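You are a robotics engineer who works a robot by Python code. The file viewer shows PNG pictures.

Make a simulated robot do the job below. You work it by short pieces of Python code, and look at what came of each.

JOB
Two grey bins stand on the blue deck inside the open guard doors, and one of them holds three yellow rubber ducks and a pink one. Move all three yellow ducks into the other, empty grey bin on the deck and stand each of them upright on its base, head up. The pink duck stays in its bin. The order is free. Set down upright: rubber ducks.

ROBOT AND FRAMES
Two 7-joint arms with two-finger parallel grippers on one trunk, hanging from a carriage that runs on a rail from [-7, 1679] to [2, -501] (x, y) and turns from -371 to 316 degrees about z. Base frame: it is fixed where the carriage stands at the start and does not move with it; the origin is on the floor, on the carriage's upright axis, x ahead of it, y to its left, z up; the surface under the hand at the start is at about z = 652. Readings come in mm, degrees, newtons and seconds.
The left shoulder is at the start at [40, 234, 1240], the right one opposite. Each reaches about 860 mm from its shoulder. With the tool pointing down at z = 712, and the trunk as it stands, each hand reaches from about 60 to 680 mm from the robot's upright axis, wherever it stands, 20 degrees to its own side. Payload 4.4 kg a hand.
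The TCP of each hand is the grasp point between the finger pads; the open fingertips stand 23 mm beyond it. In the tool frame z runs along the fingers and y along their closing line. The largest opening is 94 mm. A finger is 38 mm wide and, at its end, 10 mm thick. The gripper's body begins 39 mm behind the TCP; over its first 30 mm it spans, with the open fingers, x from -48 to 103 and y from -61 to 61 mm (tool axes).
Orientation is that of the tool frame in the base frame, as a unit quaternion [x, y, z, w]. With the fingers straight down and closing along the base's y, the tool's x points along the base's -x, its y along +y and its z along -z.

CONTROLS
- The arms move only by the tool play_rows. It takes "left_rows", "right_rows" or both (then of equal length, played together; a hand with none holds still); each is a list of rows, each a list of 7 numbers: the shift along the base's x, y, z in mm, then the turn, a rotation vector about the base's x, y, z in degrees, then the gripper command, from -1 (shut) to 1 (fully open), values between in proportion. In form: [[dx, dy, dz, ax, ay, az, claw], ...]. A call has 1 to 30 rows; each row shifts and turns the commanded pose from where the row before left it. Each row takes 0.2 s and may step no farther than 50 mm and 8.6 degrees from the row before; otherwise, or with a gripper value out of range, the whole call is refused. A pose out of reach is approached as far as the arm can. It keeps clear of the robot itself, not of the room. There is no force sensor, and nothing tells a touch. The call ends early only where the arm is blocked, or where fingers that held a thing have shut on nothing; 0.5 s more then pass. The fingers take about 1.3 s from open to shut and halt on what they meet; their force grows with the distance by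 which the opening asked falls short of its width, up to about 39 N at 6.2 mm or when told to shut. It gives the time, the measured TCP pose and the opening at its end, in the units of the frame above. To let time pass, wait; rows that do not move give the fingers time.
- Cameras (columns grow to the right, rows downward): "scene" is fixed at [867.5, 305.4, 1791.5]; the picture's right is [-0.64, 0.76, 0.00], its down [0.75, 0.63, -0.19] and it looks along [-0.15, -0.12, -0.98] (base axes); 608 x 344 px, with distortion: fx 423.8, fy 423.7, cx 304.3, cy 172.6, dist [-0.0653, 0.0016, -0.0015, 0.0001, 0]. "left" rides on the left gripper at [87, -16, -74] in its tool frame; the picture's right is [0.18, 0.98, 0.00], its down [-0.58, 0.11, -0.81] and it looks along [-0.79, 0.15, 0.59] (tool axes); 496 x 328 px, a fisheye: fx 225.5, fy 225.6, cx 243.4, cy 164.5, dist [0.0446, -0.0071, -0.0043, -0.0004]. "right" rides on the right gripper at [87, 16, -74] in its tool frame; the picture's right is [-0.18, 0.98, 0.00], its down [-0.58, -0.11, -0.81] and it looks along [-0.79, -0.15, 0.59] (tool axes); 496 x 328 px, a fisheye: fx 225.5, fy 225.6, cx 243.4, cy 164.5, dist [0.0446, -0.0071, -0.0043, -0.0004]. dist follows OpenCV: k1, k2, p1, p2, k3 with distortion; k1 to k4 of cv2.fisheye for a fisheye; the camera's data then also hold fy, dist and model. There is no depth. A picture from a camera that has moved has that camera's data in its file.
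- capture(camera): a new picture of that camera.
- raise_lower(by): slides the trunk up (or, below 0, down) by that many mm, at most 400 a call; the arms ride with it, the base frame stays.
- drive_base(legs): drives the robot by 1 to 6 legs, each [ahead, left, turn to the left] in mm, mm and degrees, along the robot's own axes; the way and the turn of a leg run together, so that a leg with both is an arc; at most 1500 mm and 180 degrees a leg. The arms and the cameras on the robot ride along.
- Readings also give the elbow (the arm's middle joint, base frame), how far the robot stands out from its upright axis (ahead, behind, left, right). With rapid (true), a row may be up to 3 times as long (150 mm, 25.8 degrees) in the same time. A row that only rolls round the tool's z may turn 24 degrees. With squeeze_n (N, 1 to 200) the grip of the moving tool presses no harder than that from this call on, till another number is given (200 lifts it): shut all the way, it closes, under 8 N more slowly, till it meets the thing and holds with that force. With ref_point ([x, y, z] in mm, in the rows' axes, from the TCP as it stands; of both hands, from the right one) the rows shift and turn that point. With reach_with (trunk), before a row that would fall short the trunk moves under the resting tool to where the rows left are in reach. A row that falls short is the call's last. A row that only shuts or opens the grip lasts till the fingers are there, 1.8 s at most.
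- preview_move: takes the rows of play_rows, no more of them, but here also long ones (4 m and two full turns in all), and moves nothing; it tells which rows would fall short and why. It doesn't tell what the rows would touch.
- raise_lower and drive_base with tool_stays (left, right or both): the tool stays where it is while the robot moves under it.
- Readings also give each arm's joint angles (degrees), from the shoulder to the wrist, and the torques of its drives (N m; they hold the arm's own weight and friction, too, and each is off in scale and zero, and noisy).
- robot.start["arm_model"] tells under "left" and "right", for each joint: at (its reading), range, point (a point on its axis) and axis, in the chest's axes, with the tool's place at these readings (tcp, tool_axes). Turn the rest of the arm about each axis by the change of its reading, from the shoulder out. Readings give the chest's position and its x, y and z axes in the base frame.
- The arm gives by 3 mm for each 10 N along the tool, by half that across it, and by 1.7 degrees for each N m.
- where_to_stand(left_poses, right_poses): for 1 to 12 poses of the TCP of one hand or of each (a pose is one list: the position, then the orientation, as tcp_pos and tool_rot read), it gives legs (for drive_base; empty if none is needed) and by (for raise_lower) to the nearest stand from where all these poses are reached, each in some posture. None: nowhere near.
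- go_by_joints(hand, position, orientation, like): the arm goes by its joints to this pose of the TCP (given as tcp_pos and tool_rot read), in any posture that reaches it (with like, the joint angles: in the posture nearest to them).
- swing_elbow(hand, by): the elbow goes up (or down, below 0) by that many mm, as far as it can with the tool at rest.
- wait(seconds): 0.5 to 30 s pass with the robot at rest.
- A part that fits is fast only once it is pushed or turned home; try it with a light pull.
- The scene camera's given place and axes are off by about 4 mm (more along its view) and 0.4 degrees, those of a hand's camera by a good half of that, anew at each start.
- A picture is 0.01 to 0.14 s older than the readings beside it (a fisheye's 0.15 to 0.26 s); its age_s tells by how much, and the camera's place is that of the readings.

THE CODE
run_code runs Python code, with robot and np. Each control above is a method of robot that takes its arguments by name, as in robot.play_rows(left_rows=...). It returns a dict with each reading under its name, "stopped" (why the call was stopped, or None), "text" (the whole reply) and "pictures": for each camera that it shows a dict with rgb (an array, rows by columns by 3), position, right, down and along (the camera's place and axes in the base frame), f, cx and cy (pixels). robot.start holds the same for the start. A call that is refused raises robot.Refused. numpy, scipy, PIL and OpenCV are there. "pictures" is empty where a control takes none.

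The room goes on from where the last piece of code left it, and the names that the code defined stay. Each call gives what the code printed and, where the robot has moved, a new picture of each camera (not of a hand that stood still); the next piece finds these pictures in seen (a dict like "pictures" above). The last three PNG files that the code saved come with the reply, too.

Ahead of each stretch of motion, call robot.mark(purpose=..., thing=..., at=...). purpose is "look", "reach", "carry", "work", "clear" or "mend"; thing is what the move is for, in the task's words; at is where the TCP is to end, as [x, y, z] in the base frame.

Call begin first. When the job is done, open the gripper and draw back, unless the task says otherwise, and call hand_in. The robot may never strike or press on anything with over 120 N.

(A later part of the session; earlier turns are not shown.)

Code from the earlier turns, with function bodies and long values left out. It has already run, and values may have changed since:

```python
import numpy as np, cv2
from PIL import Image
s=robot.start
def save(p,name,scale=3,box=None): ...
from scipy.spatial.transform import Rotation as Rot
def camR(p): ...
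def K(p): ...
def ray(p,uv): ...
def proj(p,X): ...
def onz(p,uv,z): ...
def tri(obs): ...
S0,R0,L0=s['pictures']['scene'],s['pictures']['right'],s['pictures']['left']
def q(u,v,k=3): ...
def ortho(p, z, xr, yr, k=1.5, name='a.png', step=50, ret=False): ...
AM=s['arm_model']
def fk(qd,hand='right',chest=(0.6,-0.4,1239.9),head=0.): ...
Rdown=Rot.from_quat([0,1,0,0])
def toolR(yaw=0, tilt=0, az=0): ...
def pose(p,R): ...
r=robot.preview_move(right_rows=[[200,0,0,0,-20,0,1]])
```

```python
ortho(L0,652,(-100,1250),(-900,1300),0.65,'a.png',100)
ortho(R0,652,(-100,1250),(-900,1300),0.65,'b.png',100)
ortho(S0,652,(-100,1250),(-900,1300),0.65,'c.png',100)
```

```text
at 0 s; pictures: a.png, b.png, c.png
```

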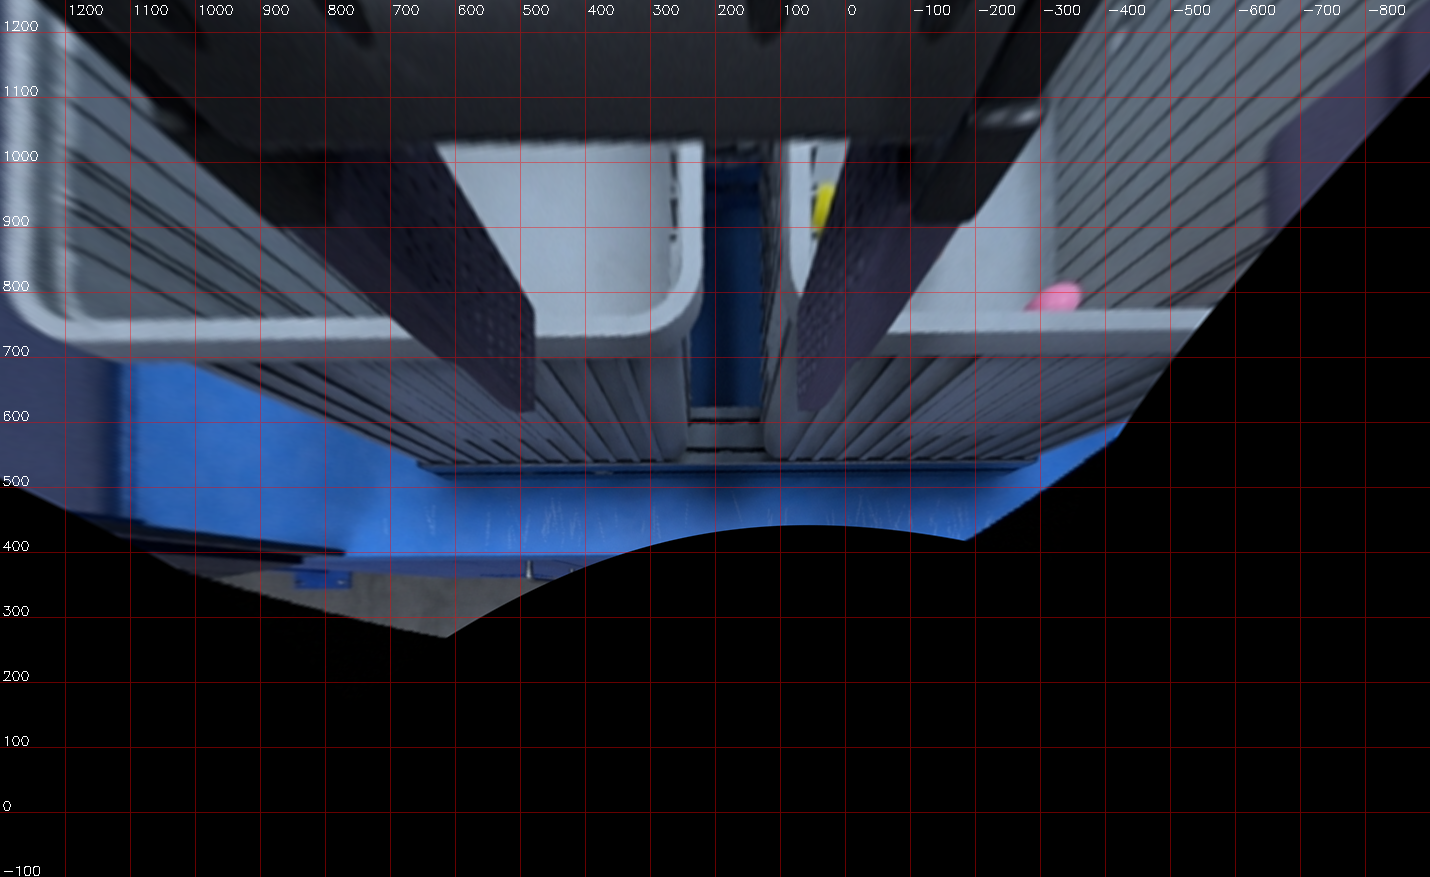

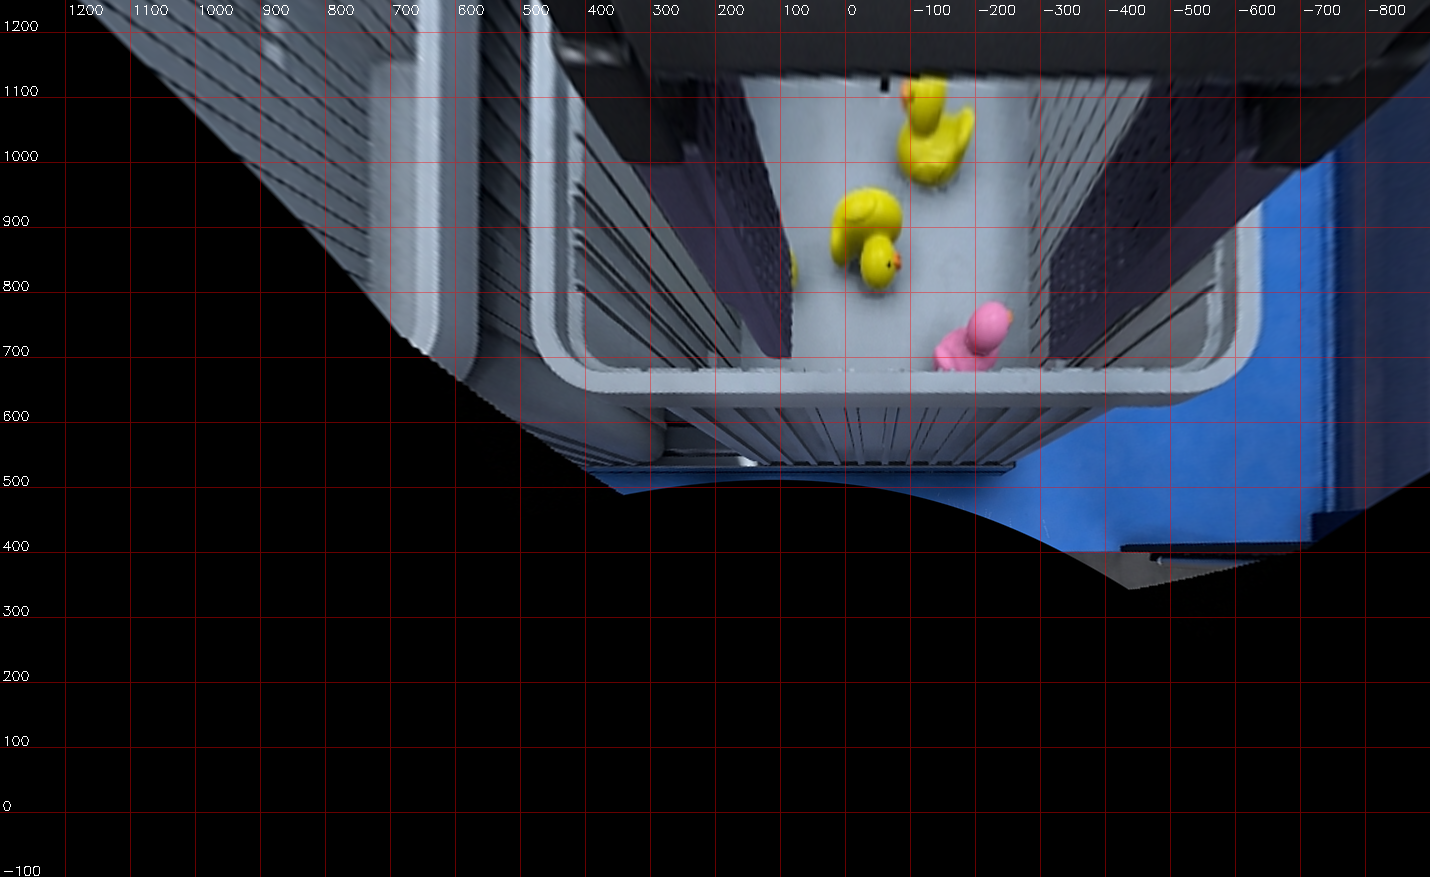

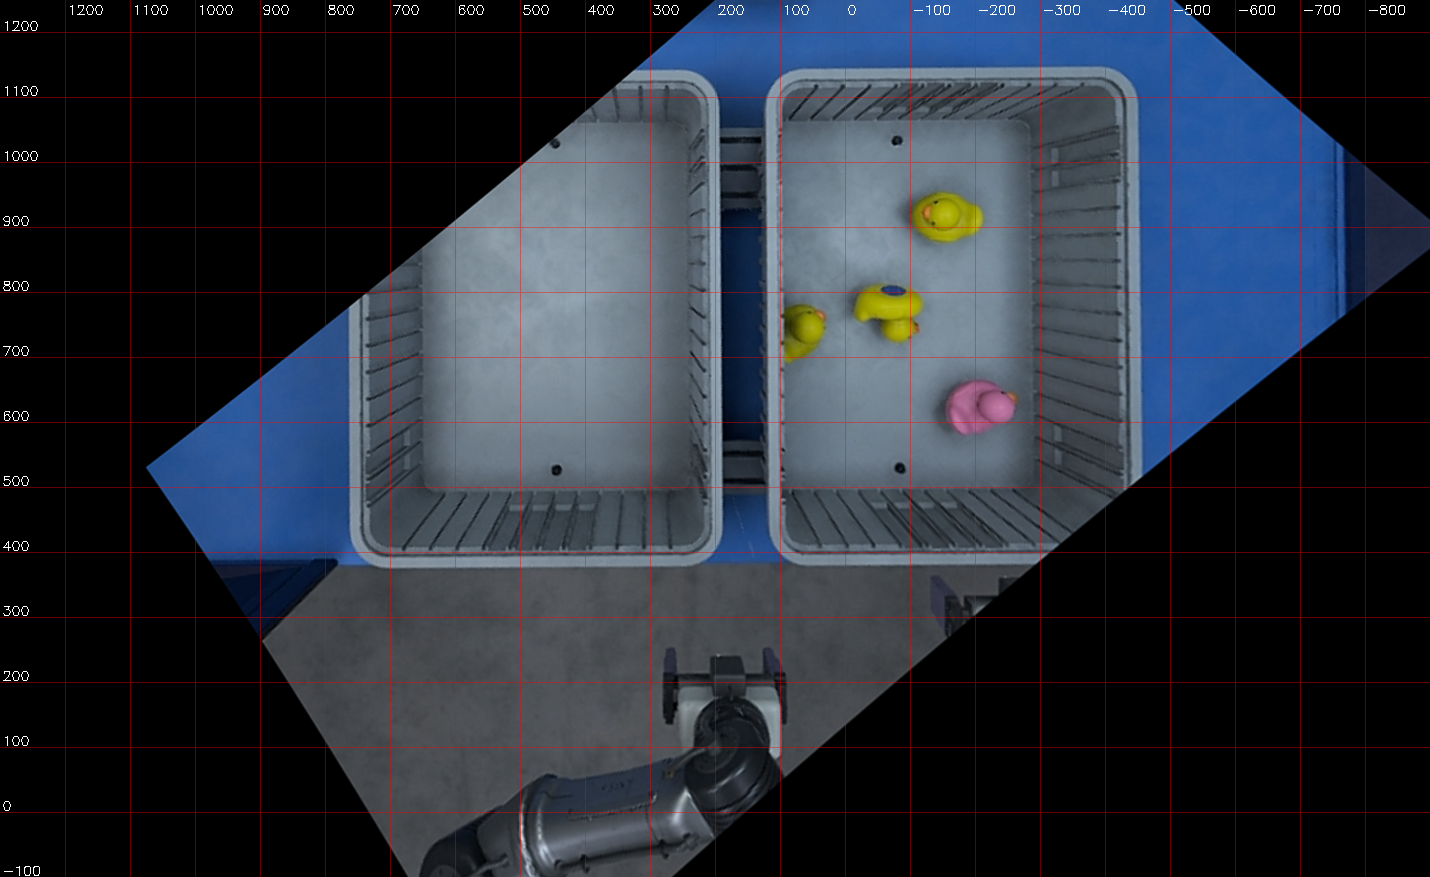

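```python
from scipy.optimize import least_squares
RNG=np.array(AM['right']['range'])
ZR=907.;ZF=710.
# wall boxes (xmin,xmax,ymin,ymax)
def binwalls(x0,x1,y0,y1,t=24): return [(x0,x0+t,y0,y1),(x1-t,x1,y0,y1),(x0,x1,y0,y0+t),(x0,x1,y1-t,y1)]
WALLS=binwalls(492,1087,-282,164)+binwalls(490,1085,220,665)
def wall_d(P):
    P=np.atleast_2d(P);D=[]
    for (a,b,c,d) in WALLS:
        e=np.c_[np.maximum(a-P[:,0],P[:,0]-b),np.maximum(c-P[:,1],P[:,1]-d),P[:,2]-ZR]
        D.append(np.linalg.norm(np.maximum(e,0),axis=1)+np.minimum(e.max(1),0))
    return np.min(D,0)
def arm_clear(qd,chest,head):
    tcp,T,p,a=fk(qd,chest=chest,head=head);u=np.linspace(0,1,14)[:,None]
    sh,el,wr=p[1],p[3],p[5]
    f0=wr+(p[4]-wr)/np.linalg.norm(p[4]-wr)*300
    u0=sh+(p[2]-sh)/np.linalg.norm(p[2]-sh)*340
    return dict(up=wall_d(sh+(u0-sh)*u).min()-55,el=wall_d(el).min()-68,fo=wall_d(wr+(f0-wr)*u).min()-46,wr=wall_d(wr).min()-58)
def stand(y,head,z): return (0.6,y,z),head
def ik_all(P,R,chest,head,psis=range(-180,180,10)):
    # all postures by swivel angle (0 = elbow up, +90 = elbow to the right of the reach line)
    T=R.as_matrix();C=Rot.from_euler('z',head,degrees=True).as_matrix()
    w=C.T@(np.array(P)-162*T[:,2]-np.array(chest))-np.array([40,-234.3,0]);Tc=C.T@T
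    L=np.linalg.norm(w);out=[]
    e0=np.array([31.26,0,-374.5]);f2=np.array([-19.93,0,-326.45])
    a,b=np.linalg.norm(e0),np.linalg.norm(f2)
    if L>701: return out
    bend=np.degrees(np.pi-np.arccos((a*a+b*b-L*L)/(2*a*b)))
    q4=bend+np.degrees(np.arctan2(31.26,374.5)+np.arctan2(19.93,326.45))+2
    w0=e0+Rot.from_rotvec([0,-np.radians(q4-2),0]).apply(f2);n0=w0/np.linalg.norm(w0)
    m0=e0-n0*(e0@n0);m0/=np.linalg.norm(m0);F0=np.c_[n0,m0,np.cross(n0,m0)]
    n=w/L;up=np.array([0,0,1.])-n*n[2];up/=np.linalg.norm(up);rt=np.cross(n,up)
    for ps in psis:
        m=np.cos(np.radians(ps))*up+np.sin(np.radians(ps))*rt
        R3=np.c_[n,m,np.cross(n,m)]@F0.T
        e=-Rot.from_matrix(R3).as_euler('YXZ',degrees=True)
        R4=R3@Rot.from_rotvec([0,-np.radians(q4),0]).as_matrix()
        W=R4.T@Tc@np.diag([-1,1,-1.]).T
        g=-Rot.from_matrix(W).as_euler('ZYZ',degrees=True)
        for e_ in (e,np.array([e[0]+180,180-e[1],e[2]+180])):
            for g_ in (g,np.array([g[0]+180,-g[1],g[2]+180])):
                qq=(np.r_[e_,q4,g_]+180)%360-180
                if np.all(qq>=RNG[:,0]-.3)&np.all(qq<=RNG[:,1]+.3): out.append((ps,qq))
    return out
def show(P,R,st,psis=range(0,181,30)):
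    o=ik_all(P,R,*st,psis)
    if not o: print('  none')
    for ps,qq in o:
        print('  ',ps,qq.round(0),'err',np.linalg.norm(fk(qq,chest=st[0],head=st[1])[0]-P).round(1),{k:int(v) for k,v in arm_clear(qq,*st).items()})
print('start');show(np.array(s['right_tcp_pos']),Rdown,stand(-.4,0,1239.9),range(110,150,5))
st=stand(0,75,1180)
for nm,P,R in [('C',(757,85,770),toolR(115,12,70)),('A',(915,-107,768),toolR(0,35,0)),('B1',(750,-52,742),toolR(0,40,0)),('place',(620,400,770),toolR(115,12,70))]:
    print(nm);show(np.array(P),R,st)
```

```text
start
   110 [ 66.  24. -74. 101.  69. -99.  72.] err 0.2 {'up': 225, 'el': 176, 'fo': 165, 'wr': 180}
   110 [  66.   24.  -74.  101. -111.   99. -108.] err 0.1 {'up': 225, 'el': 176, 'fo': 165, 'wr': 180}
   115 [  62.   23.  -69.  101.   66. -103.   70.] err 0.2 {'up': 213, 'el': 162, 'fo': 151, 'wr': 180}
   115 [  62.   23.  -69.  101. -114.  103. -110.] err 0.1 {'up': 213, 'el': 162, 'fo': 151, 'wr': 180}
   120 [  59.   21.  -64.  101.   63. -107.   69.] err 0.2 {'up': 203, 'el': 150, 'fo': 139, 'wr': 180}
   120 [  59.   21.  -64.  101. -117.  107. -111.] err 0.1 {'up': 203, 'el': 150, 'fo': 139, 'wr': 180}
   125 [  55.   19.  -59.  101.   59. -111.   67.] err 0.1 {'up': 194, 'el': 140, 'fo': 128, 'wr': 180}
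   125 [  55.   19.  -59.  101. -121.  111. -113.] err 0.1 {'up': 194, 'el': 140, 'fo': 128, 'wr': 180}
   130 [  52.   18.  -55.  101.   55. -114.   64.] err 0.1 {'up': 188, 'el': 132, 'fo': 119, 'wr': 180}
   130 [  52.   18.  -55.  101. -125.  114. -116.] err 0.1 {'up': 188, 'el': 132, 'fo': 119, 'wr': 180}
C
   0 [ -63.  116.  -25.   82. -143.  -18. -142.] err 0.1 {'up': 263, 'el': 261, 'fo': 43, 'wr': 31}
   0 [-63. 116. -25.  82.  37.  18.  38.] err 0.1 {'up': 263, 'el': 261, 'fo': 43, 'wr': 31}
   30 [-37.  99. -25.  82. 131. -20. -75.] err 0.1 {'up': 248, 'el': 238, 'fo': 43, 'wr': 31}
   30 [-37.  99. -25.  82. -49.  20. 105.] err 0.1 {'up': 248, 'el': 238, 'fo': 43, 'wr': 31}
   60 [-63.  80.  25.  82.  95. -39. -59.] err 0.0 {'up': 194, 'el': 168, 'fo': 43, 'wr': 31}
   60 [-63.  80.  25.  82. -85.  39. 121.] err 0.1 {'up': 194, 'el': 168, 'fo': 43, 'wr': 31}
   90 [-38.  64.  25.  82.  75. -60. -61.] err 0.0 {'up': 99, 'el': 69, 'fo': 43, 'wr': 31}
   90 [ -38.   64.   25.   82. -105.   60.  119.] err 0.1 {'up': 99, 'el': 69, 'fo': 43, 'wr': 31}
   120 [-22.  48.  35.  82.  56. -79. -70.] err 0.0 {'up': 15, 'el': -25, 'fo': -16, 'wr': 31}
   120 [ -22.   48.   35.   82. -124.   79.  110.] err 0.1 {'up': 15, 'el': -25, 'fo': -16, 'wr': 31}
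   120 [ 158.  132. -145.   82.   56.  -79.  -70.] err 0.1 {'up': 15, 'el': -25, 'fo': -16, 'wr': 31}
   120 [ 158.  132. -145.   82. -124.   79.  110.] err 0.1 {'up': 15, 'el': -25, 'fo': -16, 'wr': 31}
   150 [ -6.  34.  49.  82.  35. -94. -85.] err 0.1 {'up': 23, 'el': -32, 'fo': -51, 'wr': 31}
   150 [  -6.   34.   49.   82. -145.   94.   95.] err 0.1 {'up': 23, 'el': -32, 'fo': -51, 'wr': 31}
   180 [  11.   24.   64.   82.   11. -102. -104.] err 0.1 {'up': 50, 'el': -5, 'fo': -55, 'wr': 31}
A
   30 [-58.  84.  -5.  54.  90. -10.  57.] err 0.1 {'up': 199, 'el': 167, 'fo': 100, 'wr': 92}
   30 [ -58.   84.   -5.   54.  -90.   10. -123.] err 0.1 {'up': 199, 'el': 167, 'fo': 100, 'wr': 92}
   60 [-52.  71.  17.  54.  71. -24.  49.] err 0.1 {'up': 150, 'el': 118, 'fo': 84, 'wr': 92}
   60 [ -52.   71.   17.   54. -109.   24. -131.] err 0.2 {'up': 150, 'el': 118, 'fo': 84, 'wr': 92}
   90 [-40.  60.  33.  54.  56. -37.  37.] err 0.2 {'up': 86, 'el': 55, 'fo': 58, 'wr': 92}
   90 [ -40.   60.   33.   54. -124.   37. -143.] err 0.2 {'up': 86, 'el': 55, 'fo': 58, 'wr': 92}
   120 [-25.  50.  48.  54.  40. -48.  22.] err 0.2 {'up': 26, 'el': -4, 'fo': 0, 'wr': 93}
   120 [ -25.   50.   48.   54. -140.   48. -158.] err 0.2 {'up': 26, 'el': -4, 'fo': 0, 'wr': 92}
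   120 [ 155.  130. -132.   54.   40.  -48.   22.] err 0.1 {'up': 26, 'el': -4, 'fo': 0, 'wr': 92}
   120 [ 155.  130. -132.   54. -140.   48. -158.] err 0.2 {'up': 26, 'el': -4, 'fo': 0, 'wr': 92}
   150 [-10.  43.  64.  54.  23. -55.   7.] err 0.2 {'up': -4, 'el': -46, 'fo': -38, 'wr': 93}
   150 [ 170.  137. -116.   54.   23.  -55.    7.] err 0.1 {'up': -4, 'el': -46, 'fo': -38, 'wr': 92}
   180 [  6.  40.  81.  54.   6. -59. -10.] err 0.2 {'up': -14, 'el': -62, 'fo': -36, 'wr': 93}
B1
   30 [  77.  100. -143.   96.    6.  -40.  143.] err 0.2 {'up': 228, 'el': 199, 'fo': 78, 'wr': 71}
   90 [-53.  44.  34.  96.  16. -50.  77.] err 0.2 {'up': 91, 'el': 36, 'fo': -5, 'wr': 71}
   90 [ -53.   44.   34.   96. -164.   50. -103.] err 0.1 {'up': 91, 'el': 36, 'fo': -5, 'wr': 71}
   90 [ 127.  136. -146.   96.   16.  -50.   77.] err 0.2 {'up': 91, 'el': 36, 'fo': -5, 'wr': 71}
   90 [ 127.  136. -146.   96. -164.   50. -103.] err 0.1 {'up': 91, 'el': 36, 'fo': -5, 'wr': 71}
   120 [-36.  28.  46.  96.  15. -57.  49.] err 0.2 {'up': 95, 'el': 43, 'fo': -56, 'wr': 71}
   150 [-18.  15.  61.  96.  10. -62.  22.] err 0.2 {'up': 138, 'el': 89, 'fo': -49, 'wr': 71}
   180 [  2.   8.  79.  96.   3. -65.  -4.] err 0.1 {'up': 149, 'el': 100, 'fo': -49, 'wr': 71}
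place
   60 [  80.   58. -120.   75.   88.  -41.  -19.] err 0.1 {'up': 190, 'el': 153, 'fo': 47, 'wr': 38}
   60 [  80.   58. -120.   75.  -92.   41.  161.] err 0.2 {'up': 190, 'el': 153, 'fo': 47, 'wr': 38}
   90 [ 48.  59. -67.  75.  69. -60. -24.] err 0.1 {'up': 103, 'el': 79, 'fo': 14, 'wr': 38}
   90 [  48.   59.  -67.   75. -111.   60.  156.] err 0.1 {'up': 103, 'el': 79, 'fo': 14, 'wr': 38}
   120 [ 27.  47. -26.  75.  49. -77. -34.] err 0.0 {'up': 12, 'el': -15, 'fo': -20, 'wr': 38}
   120 [  27.   47.  -26.   75. -131.   77.  146.] err 0.1 {'up': 12, 'el': -15, 'fo': -20, 'wr': 38}
   150 [ 23.  30.   2.  75.  28. -89. -49.] err 0.0 {'up': 3, 'el': -37, 'fo': -56, 'wr': 38}
   150 [  23.   30.    2.   75. -152.   89.  131.] err 0.1 {'up': 3, 'el': -37, 'fo': -56, 'wr': 38}
   180 [ 27.  14.  25.  75.   5. -94. -68.] err 0.1 {'up': 81, 'el': 37, 'fo': -57, 'wr': 38}
at 0 s; pictures: none, as the robot has not moved
```

```python
def show2(nm,P,R,st,psis=(60,75,90,105,120)):
    o=[(ps,qq) for ps,qq in ik_all(np.array(P,float),R,*st,psis) if qq[1]<95 and abs(qq[4])<=100]
    if not o: print('  ',nm,'none')
    for ps,qq in o: print('  ',nm,ps,qq.round(0).astype(int),'clear',int(min(arm_clear(qq,*st).values())))
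for y,h in [(230,60),(270,50),(180,60)]:
    print('stand',y,h)
    st=stand(y,h,1240)
    show2('C',(757,85,770),toolR(115,12,70),st)
    show2('Bpick',(750,-52,742),toolR(0,42,0),st)
    show2('Bplace',(850,400,770),toolR(200,65,20),st)
    show2('A',(915,-107,768),toolR(-48,38,-38),stand(y,h,1120))
```

```text
stand 230 60
   C 60 [-33  76  -6  68 -75  39  90] clear 31
   C 75 [-33  68   6  68  91 -48 -88] clear 31
   C 75 [-33  68   6  68 -89  48  92] clear 31
   C 90 [-30  60  16  68  80 -57 -89] clear 31
   C 105 [-25  53  25  68  69 -66 -91] clear 31
   C 120 [-19  46  33  68  58 -74 -96] clear 12
   Bpick 60 [-54  59  13  74   4 -20  99] clear 23
   Bpick 75 [-50  51  22  74  18 -21  71] clear 2
   Bpick 90 [-44  43  30  74  27 -25  49] clear -19
   Bpick 105 [-38  36  39  74  32 -30  31] clear -41
   Bpick 120 [-31  30  48  74  33 -35  16] clear -53
   Bplace 60 [ 49  51 -97  49 -16 -35 -45] clear -5
   Bplace 75 [ 40  51 -76  49 -21 -33 -56] clear -20
   Bplace 90 [ 32  49 -56  49 -24 -31 -67] clear -32
   Bplace 105 [ 26  45 -38  49 -27 -28 -79] clear -41
   Bplace 120 [ 22  40 -21  49 -29 -25 -92] clear -49
   A 60 [-20  80 -14  39  71 -38  79] clear 68
   A 75 [-22  75   2  39  59 -43  75] clear 47
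   A 90 [-20  71  14  39  49 -48  71] clear 25
   A 105 [-15  66  25  39  38 -51  66] clear 3
   A 120 [-10  62  34  39  27 -54  60] clear -16
stand 270 50
   C 60 [ 18  77 -58  63 -71  41  86] clear 31
   C 75 [  0  71 -28  63  94 -49 -92] clear 31
   C 75 [  0  71 -28  63 -86  49  88] clear 31
   C 90 [ -6  64  -9  63  82 -57 -92] clear 31
   C 90 [ -6  64  -9  63 -98  57  88] clear 31
   C 105 [ -6  57   5  63  71 -65 -94] clear 31
   C 120 [ -4  50  16  63  60 -73 -98] clear 16
   Bpick 60 [-36  67  -6  70   8 -17  96] clear 21
   Bpick 75 [-36  59   7  70  23 -20  68] clear 1
   Bpick 90 [-33  51  17  70  31 -24  46] clear -19
   Bpick 105 [-29  44  27  70  35 -29  28] clear -39
   Bpick 120 [-23  37  36  70  35 -34  14] clear -53
   Bplace 60 [  55   42 -105   42  -18  -31  -43] clear -3
   Bplace 75 [ 49  42 -86  42 -23 -29 -54] clear -16
   Bplace 90 [ 42  41 -68  42 -27 -26 -65] clear -25
   Bplace 105 [ 37  38 -50  42 -30 -24 -77] clear -38
   Bplace 120 [ 33  35 -34  42 -31 -21 -90] clear -41
   A 60 [ 44  72 -78  25  81 -37  66] clear 48
   A 60 [  44   72  -78   25  -99   37 -114] clear 48
   A 75 [ 35  71 -55  25  68 -40  64] clear 37
   A 90 [ 29  69 -35  25  55 -43  62] clear 26
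   A 105 [ 26  66 -17  25  43 -46  59] clear 14
   A 120 [ 25  63  -1  25  30 -48  55] clear 4
stand 180 60
   C 60 [-15  78 -25  70 -78  38  99] clear 31
   C 75 [-23  70  -5  70  89 -47 -80] clear 31
   C 75 [-23  70  -5  70 -91  47 100] clear 31
   C 90 [-22  62   7  70  78 -56 -82] clear 31
   C 105 [-19  54  17  70  67 -65 -85] clear 31
   C 120 [-14  47  26  70  57 -73 -89] clear 11
   Bpick 60 [-50  62   7  78   3 -26 104] clear 30
   Bpick 75 [-47  54  17  78  12 -28  82] clear 8
   Bpick 90 [-42  45  25  78  18 -30  61] clear -15
   Bpick 105 [-36  38  33  78  22 -34  44] clear -38
   Bpick 120 [-30  31  42  78  24 -38  28] clear -49
   Bplace 60 [  53   44 -102   39  -11  -33  -46] clear -7
   Bplace 75 [ 47  44 -83  39 -17 -31 -56] clear -19
   Bplace 90 [ 40  43 -64  39 -22 -30 -66] clear -30
   Bplace 105 [ 35  40 -47  39 -28 -27 -76] clear -37
   Bplace 120 [ 32  36 -30  39 -32 -25 -87] clear -48
   A 60 [-13  82 -21  47  65 -42  89] clear 79
   A 75 [-19  76  -1  47  55 -48  84] clear 52
   A 90 [-17  71  11  47  44 -53  79] clear 25
   A 105 [-13  66  21  47  34 -57  73] clear -2
   A 120 [ -8  61  30  47  24 -60  67] clear -27
at 0 s; pictures: none, as the robot has not moved
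```

```python
from scipy.interpolate import PchipInterpolator
last=s
def cur(): return np.array(last['right_tcp_pos'],float),Rot.from_quat(last['right_tool_rot'])
def claw(w): return float(np.clip(w/94*2-1,-1,1))
def path(wps,g0,g1=None,vmax=35,wmax=7.5,start=None,gspan=(0,1),smooth=0.0):
    """wps: [(P,R)...]; smooth path with eased ends. Returns rows, poses."""
    P0,R0_=start or cur();Ps=[P0]+[np.array(w[0],float) for w in wps];Rs=[R0_]+[w[1] for w in wps]
    Q=[r.as_quat() for r in Rs]
    for i in range(1,len(Q)):
        if Q[i]@Q[i-1]<0: Q[i]=-Q[i]
    d=[max(np.linalg.norm(Ps[i+1]-Ps[i])/vmax,np.degrees((Rs[i+1]*Rs[i].inv()).magnitude())/wmax,1e-3) for i in range(len(wps))]
    t=np.r_[0,np.cumsum(d)];fp=PchipInterpolator(t,np.array(Ps));fq=PchipInterpolator(t,np.array(Q))
    tt=np.linspace(0,t[-1],600);PP=fp(tt);RR=Rot.from_quat(fq(tt))
    c=np.r_[0,np.cumsum(np.maximum(np.linalg.norm(np.diff(PP,axis=0),axis=1)/vmax,np.degrees((RR[1:]*RR[:-1].inv()).magnitude())/wmax)+1e-9)]
    n=1
    while True:
        k=np.arange(n);v=np.minimum(1,np.minimum((k+1)/2.5,(n-k)/3.))
        if v.sum()>=c[-1]: break
        n+=1
    ts=np.interp(np.cumsum(v)/v.sum()*c[-1],c,tt);rows=[];poses=[];p,r=P0,R0_
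    if g1 is None: g1=g0
    for i,x in enumerate(ts):
        P=fp(x);R=Rot.from_quat(fq(x));f=np.clip(((i+1)/n-gspan[0])/(gspan[1]-gspan[0]),0,1)
        rows.append([float(a) for a in np.r_[P-p,np.degrees((R*r.inv()).as_rotvec()),g0+(g1-g0)*f]]);poses.append((P,R));p,r=P,R
    return rows,poses
def state(r=None):
    r=r or last
    return tuple(r['chest position']),float(np.degrees(np.arctan2(r['chest axes'][0][1],r['chest axes'][0][0]))) if False else r['robot x, y, heading'][2]
def swivel(qq,st):
    _,_,p,_=fk(qq,chest=st[0],head=st[1]);n=p[5]-p[1];L=np.linalg.norm(n);n/=L
    up=np.array([0,0,1.])-n*n[2];up/=np.linalg.norm(up);e=p[3]-p[1]
    return round(float(np.degrees(np.arctan2(e@np.cross(n,up),e@up))),1),round(L)
def rep(r):
    global last;last=r
    print('stopped',r['stopped'],'t',r['t'])
    for k in ('right_tcp_pos','right_tool_rot','right_gripper_width','right_joint angles','right_joint torques','right_elbow','robot x, y, heading','chest position'): print(' ',k,r[k])
    st=state();print('  swivel,L',swivel(r['right_joint angles'],st),{k:int(v) for k,v in arm_clear(r['right_joint angles'],*st).items()})
    return r
rows,ps=path([((650,0,980),toolR(22))],1)
print(len(rows),robot.preview_move(right_rows=rows)['text'])
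robot.mark(purpose='reach',thing='yellow duck by the bin wall',at=[757,85,770])
r1=rep(robot.play_rows(right_rows=rows))
print(r1['text'],r1['pictures'].keys())
```

```text
7 every row is in reach
stopped None t 1.9
  right_tcp_pos [649.5, -1.5, 980.3]
  right_tool_rot [-0.19, 0.982, -0.002, -0.002]
  right_gripper_width 94.0
  right_joint angles [71.5, 0.7, -67.5, 50.2, 61.5, -94.5, 22.9]
  right_joint torques [25.06, -1.99, 6.08, 3.08, 0.02, -0.13, 0.08]
  right_elbow [396.7, -210.5, 1133.4]
  robot x, y, heading [-0.2, -0.4, -0.3]
  chest position [0.5, -0.4, 1239.7]
  swivel,L (117.4, 661) {'up': 204, 'el': 175, 'fo': 170, 'wr': 211}
t: 1.9
left_tcp_pos: [422.9, 230.4, 992.6]
left_tool_rot: [0.0, 1.0, 0.0, 0.0]
left_gripper_width: 94.1
left_joint angles: [38.9, 42.3, -40.8, 122.9, 63.0, -115.1, 58.4]
left_joint torques: [14.24, 4.39, 6.49, 4.41, 0.15, 0.08, -0.17]
left_elbow: [239.4, 469.0, 1028.8]
right_tcp_pos: [649.5, -1.5, 980.3]
right_tool_rot: [-0.19, 0.982, -0.002, -0.002]
right_gripper_width: 94.0
right_joint angles: [71.5, 0.7, -67.5, 50.2, 61.5, -94.5, 22.9]
right_joint torques: [25.06, -1.99, 6.08, 3.08, 0.02, -0.13, 0.08]
right_elbow: [396.7, -210.5, 1133.4]
right joints allow a turn about the tool's z of: [160.0, -190.0]
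trunk travel left (down, up): [-377.0, 393.0]
robot x, y, heading: [-0.2, -0.4, -0.3]
stands out: [704.0, 94.0, 553.0, 301.0]
chest position: [0.5, -0.4, 1239.7]
chest axes: [[1.0, 0.0, -0.0001], [0.0, 1.0, 0.0], [0.0001, 0.0, 1.0]] dict_keys([])
at 2 s; pictures: scene, right
```

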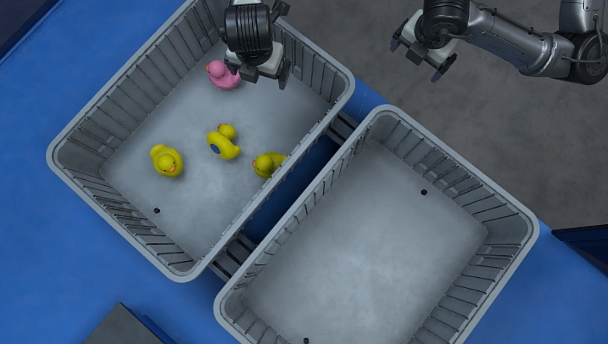

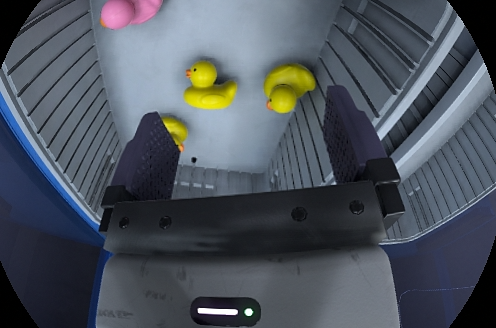

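```python
R1=seen['right'];S1=seen['scene']
def avgcap(cam,n=6):
    ps=[robot.capture(camera=cam)['pictures'][cam] for _ in range(n)]
    p=dict(ps[-1]);p['rgb']=np.mean([np.asarray(x['rgb'],float) for x in ps],0).round().astype(np.uint8);return p
save(R1,'a.png',3)
save(R1,'b.png',8,(150,40,330,180))
save(S1,'c.png',6,(190,0,330,110))
```

```text
at 2 s; pictures: a.png, b.png, c.png
```

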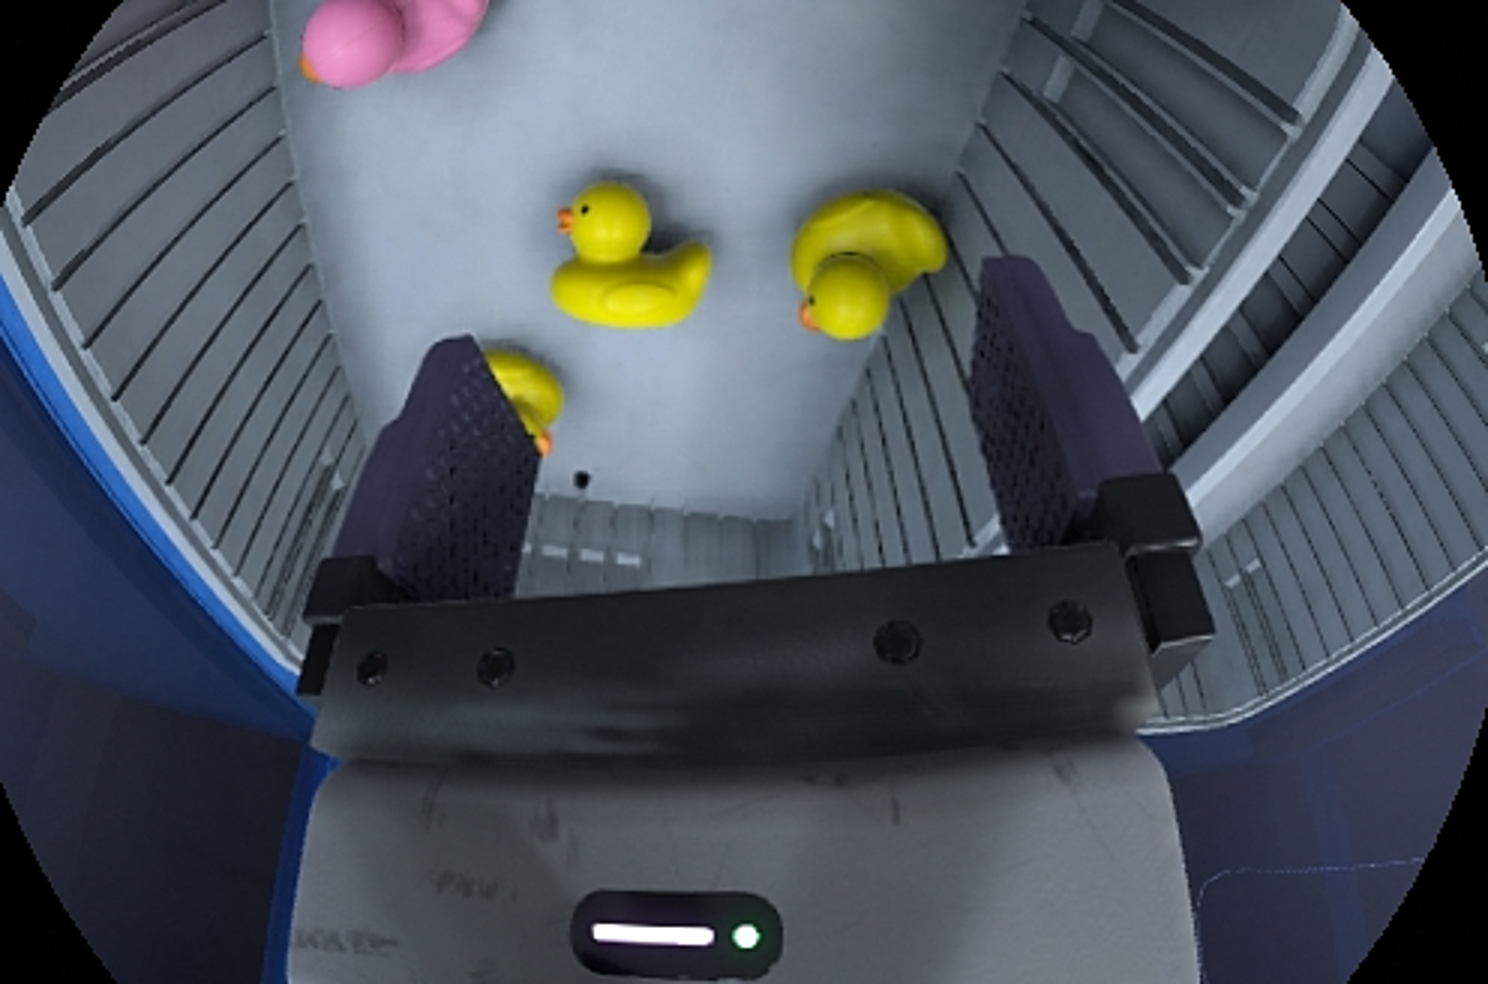

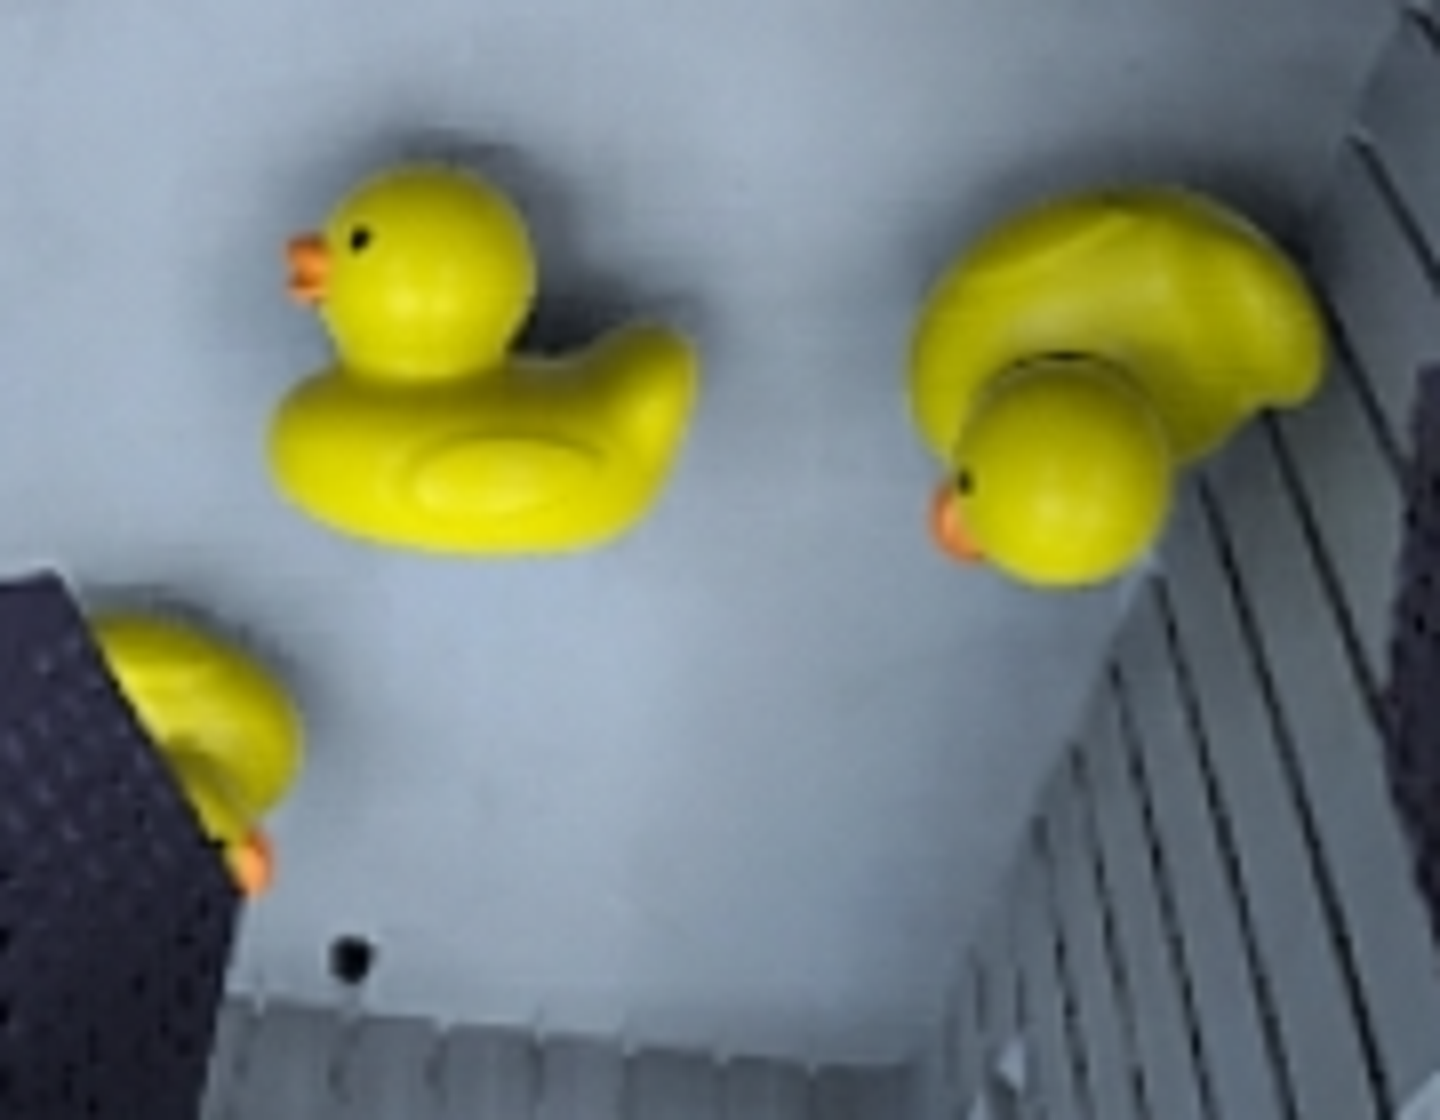

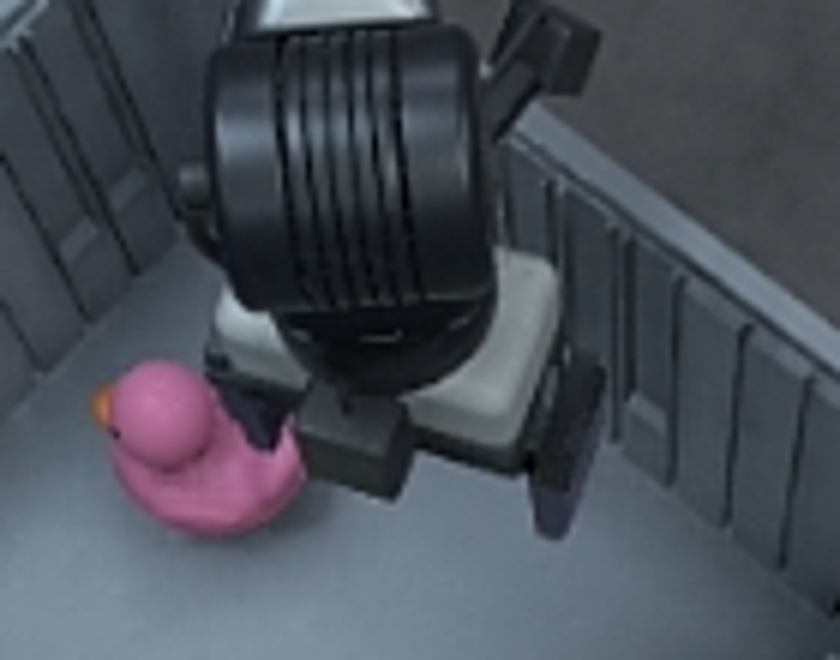

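```python
def qc(u,v,k,o): return ((u+.5)/k-.5+o[0],(v+.5)/k-.5+o[1])
s_=lambda u,v:(S0,qc(u,v,8,(130,40)));r0_=lambda u,v:(R0,qc(u,v,8,(170,80)));r1_=lambda u,v:(R1,qc(u,v,8,(150,40)))
OBS={'Bhead':[s_(778,737),r0_(822,461),r1_(427,273)],
'Beye':[s_(768,675),r0_(771,461),r1_(360,239)],
'Chead':[s_(1071,985),r1_(1063,474)],
'Ceye':[s_(1019,938),r1_(965,483)],
'Cbeak':[s_(978,992),r1_(935,535)],
'Abeak':[s_(338,1037),r0_(778,867),r1_(252,862)],
'bolt':[(S0,q(471,632)),r0_(851,877),r1_(351,958)],
'Phead':[s_(696,229),r0_(238,308),(R1,q(353,39))]}
for k,o in OBS.items():
    print(k,tri(o), tri(o[1:]) if len(o)==3 else '')
for k,rp in (('Bhead',108/8),('Chead',110/8)):
    X=tri(OBS[k])[0];uv=np.array(OBS[k][-1][1]);a=np.arccos(ray(R1,uv+[rp,0])@ray(R1,uv-[rp,0]))/2
    print(k,'radius',np.sin(a)*np.linalg.norm(X-R1['position']))
ortho(R1,712,(500,1100),(-300,250),2,'a.png',50)
ortho(R1,907,(500,1100),(-320,280),2,'b.png',50)
```

```text
Bhead (array([756.1, -48.8, 738.6]), [2.3, 3.0, 4.2]) (array([771.2, -48.7, 720.3]), [1.3, 1.3])
Beye (array([744.1, -61.5, 748.2]), [2.7, 3.3, 4.7]) (array([760. , -62.2, 728.5]), [1.2, 1.2])
Chead (array([759.9,  82.3, 771.2]), [0.6, 0.6]) 
Ceye (array([760.1,  62. , 779.9]), [0.8, 0.8]) 
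Cbeak (array([780. ,  61.9, 771.7]), [0.5, 0.5]) 
Abeak (array([918.7, -79.7, 762.9]), [3.5, 2.2, 3.4]) (array([938.5, -80.3, 748.5]), [0.7, 0.7])
bolt (array([1026. ,  -58. ,  708.3]), [1.5, 2.2, 2.5]) (array([1054. ,  -58.7,  689.9]), [0.2, 0.2])
Phead (array([ 652. , -170.1,  768.7]), [7.1, 3.6, 7.2]) (array([ 663.8, -176. ,  748.5]), [0.8, 0.8])
Bhead radius 21.383286447678376
Chead radius 21.39463620107704
at 2 s; pictures: a.png, b.png
```

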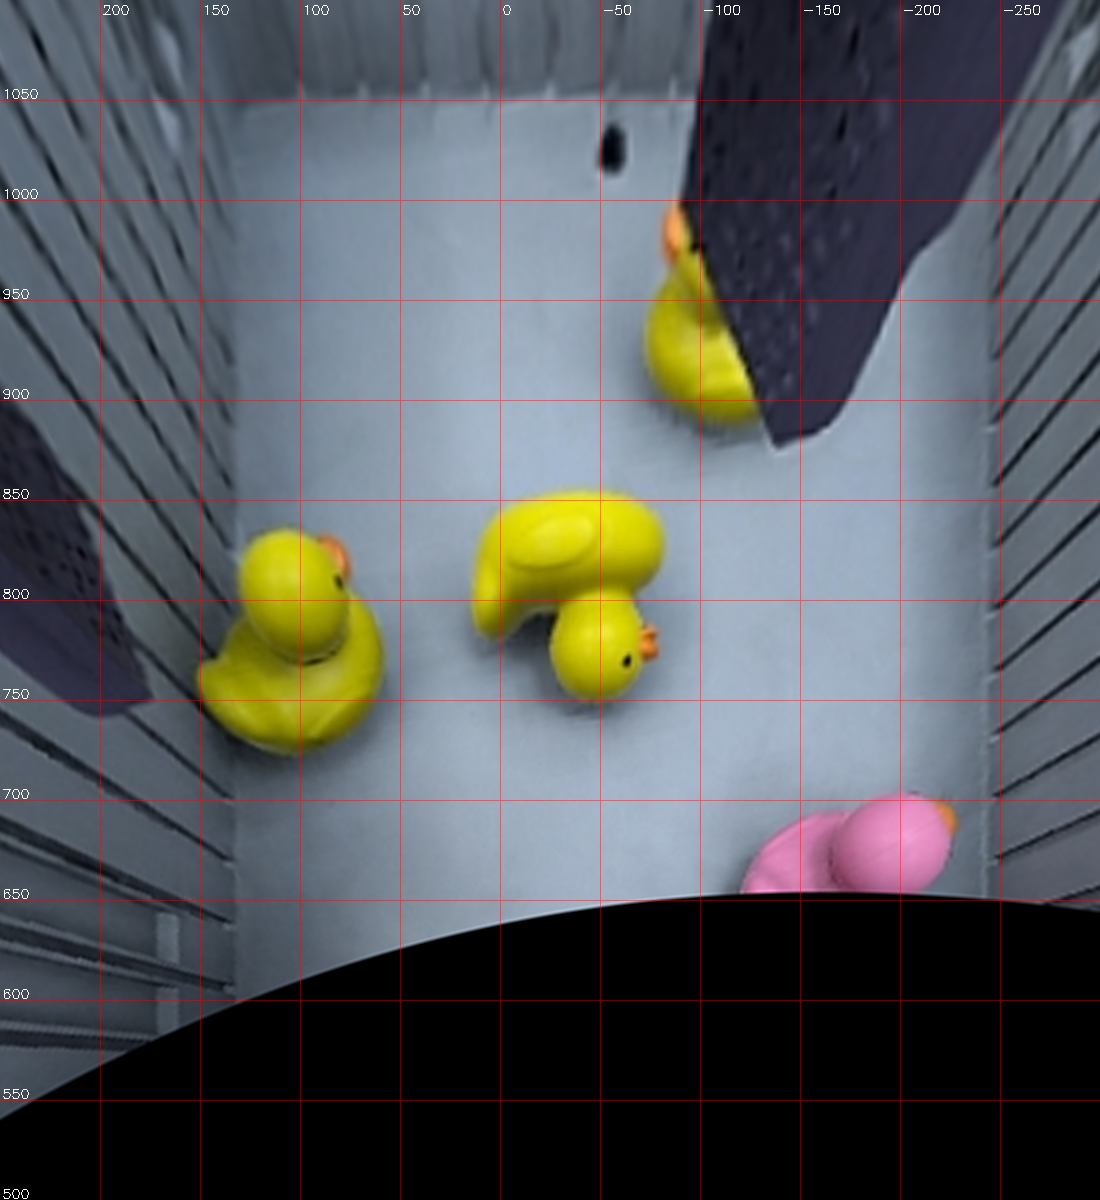

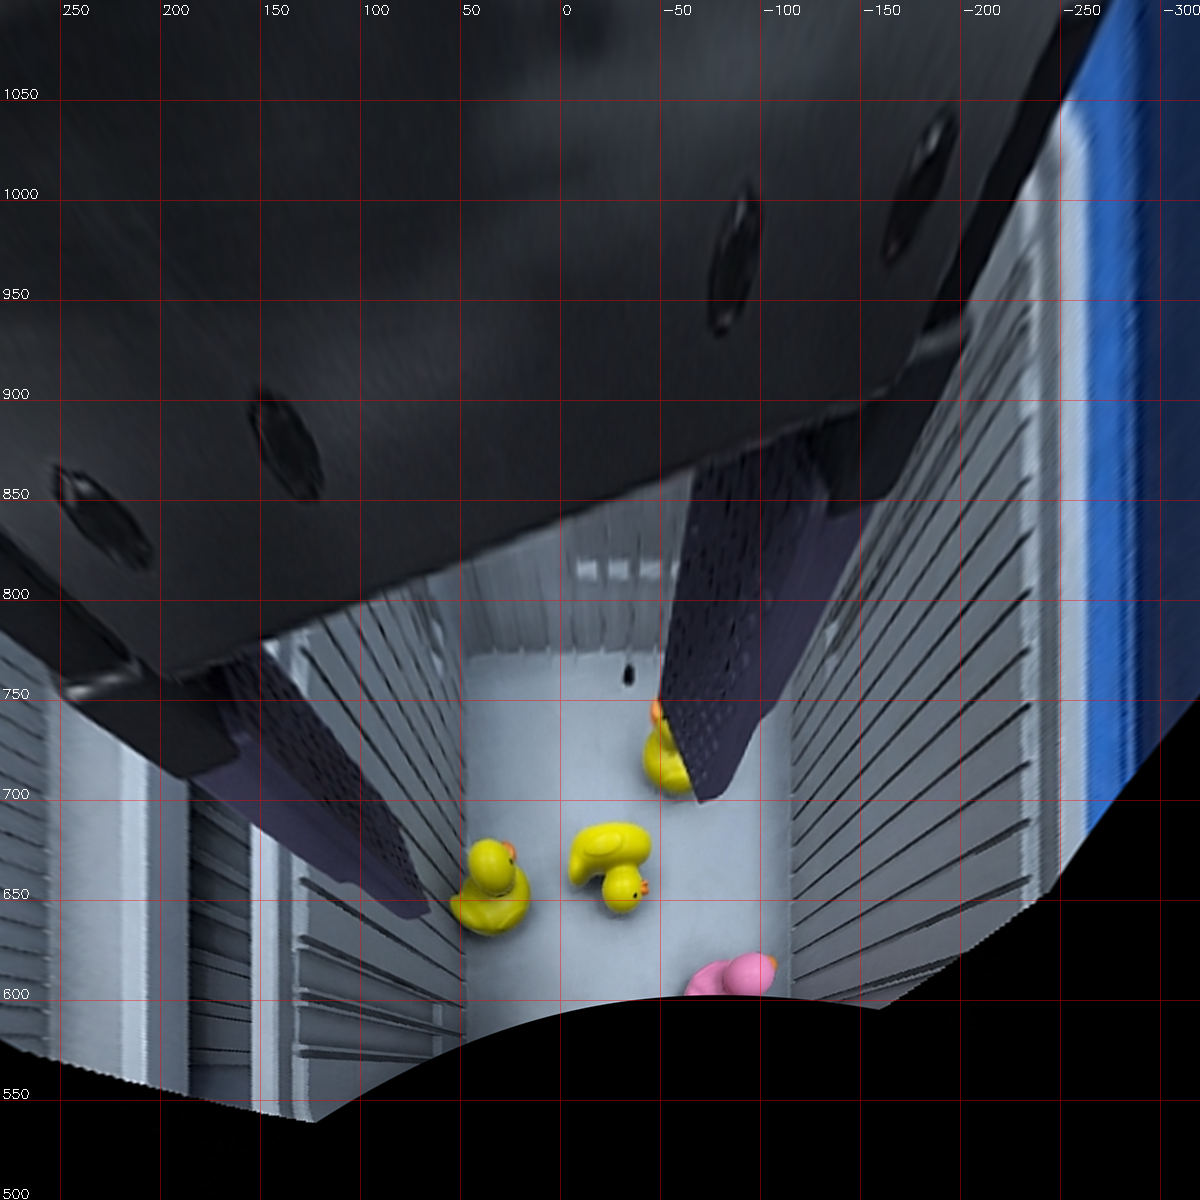

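```python
r2=rep(robot.drive_base(legs=[[0,0,68]],tool_stays='right'))
print(r2['text'])
```

```text
stopped None t 11.8
  right_tcp_pos [649.0, -1.7, 979.5]
  right_tool_rot [-0.193, 0.981, 0.0, 0.0]
  right_gripper_width 94.0
  right_joint angles [29.0, 113.1, -67.8, 114.8, 95.8, -49.1, 50.0]
  right_joint torques [3.88, 15.93, 6.93, -2.54, 0.16, -0.04, 0.09]
  right_elbow [544.4, -228.0, 1351.8]
  robot x, y, heading [-1.1, 3.2, 68.0]
  chest position [0.6, -0.4, 1239.7]
  swivel,L (50.7, 432) {'up': 353, 'el': 376, 'fo': 223, 'wr': 211}
t: 11.8
left_tcp_pos: [-55.4, 477.9, 992.1]
left_tool_rot: [-0.559, 0.829, 0.0, 0.0]
left_gripper_width: 94.1
left_joint angles: [38.9, 42.3, -40.8, 122.9, 63.0, -115.1, 58.4]
left_joint torques: [14.72, 4.14, 6.49, 4.66, 0.06, 0.0, -0.12]
left_elbow: [-345.1, 401.4, 1028.2]
right_tcp_pos: [649.0, -1.7, 979.5]
right_tool_rot: [-0.193, 0.981, 0.0, 0.0]
right_gripper_width: 94.0
right_joint angles: [29.0, 113.1, -67.8, 114.8, 95.8, -49.1, 50.0]
right_joint torques: [3.88, 15.93, 6.93, -2.54, 0.16, -0.04, 0.09]
right_elbow: [544.4, -228.0, 1351.8]
trunk travel left (down, up): [-377.0, 393.0]
robot x, y, heading: [-1.1, 3.2, 68.0]
stands out: [475.0, 94.0, 553.0, 671.0]
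chest position: [0.6, -0.4, 1239.7]
chest axes: [[0.3741, 0.9274, 0.0], [-0.9274, 0.3741, 0.0], [0.0, 0.0, 1.0]]
at 12 s; pictures: scene, left
```

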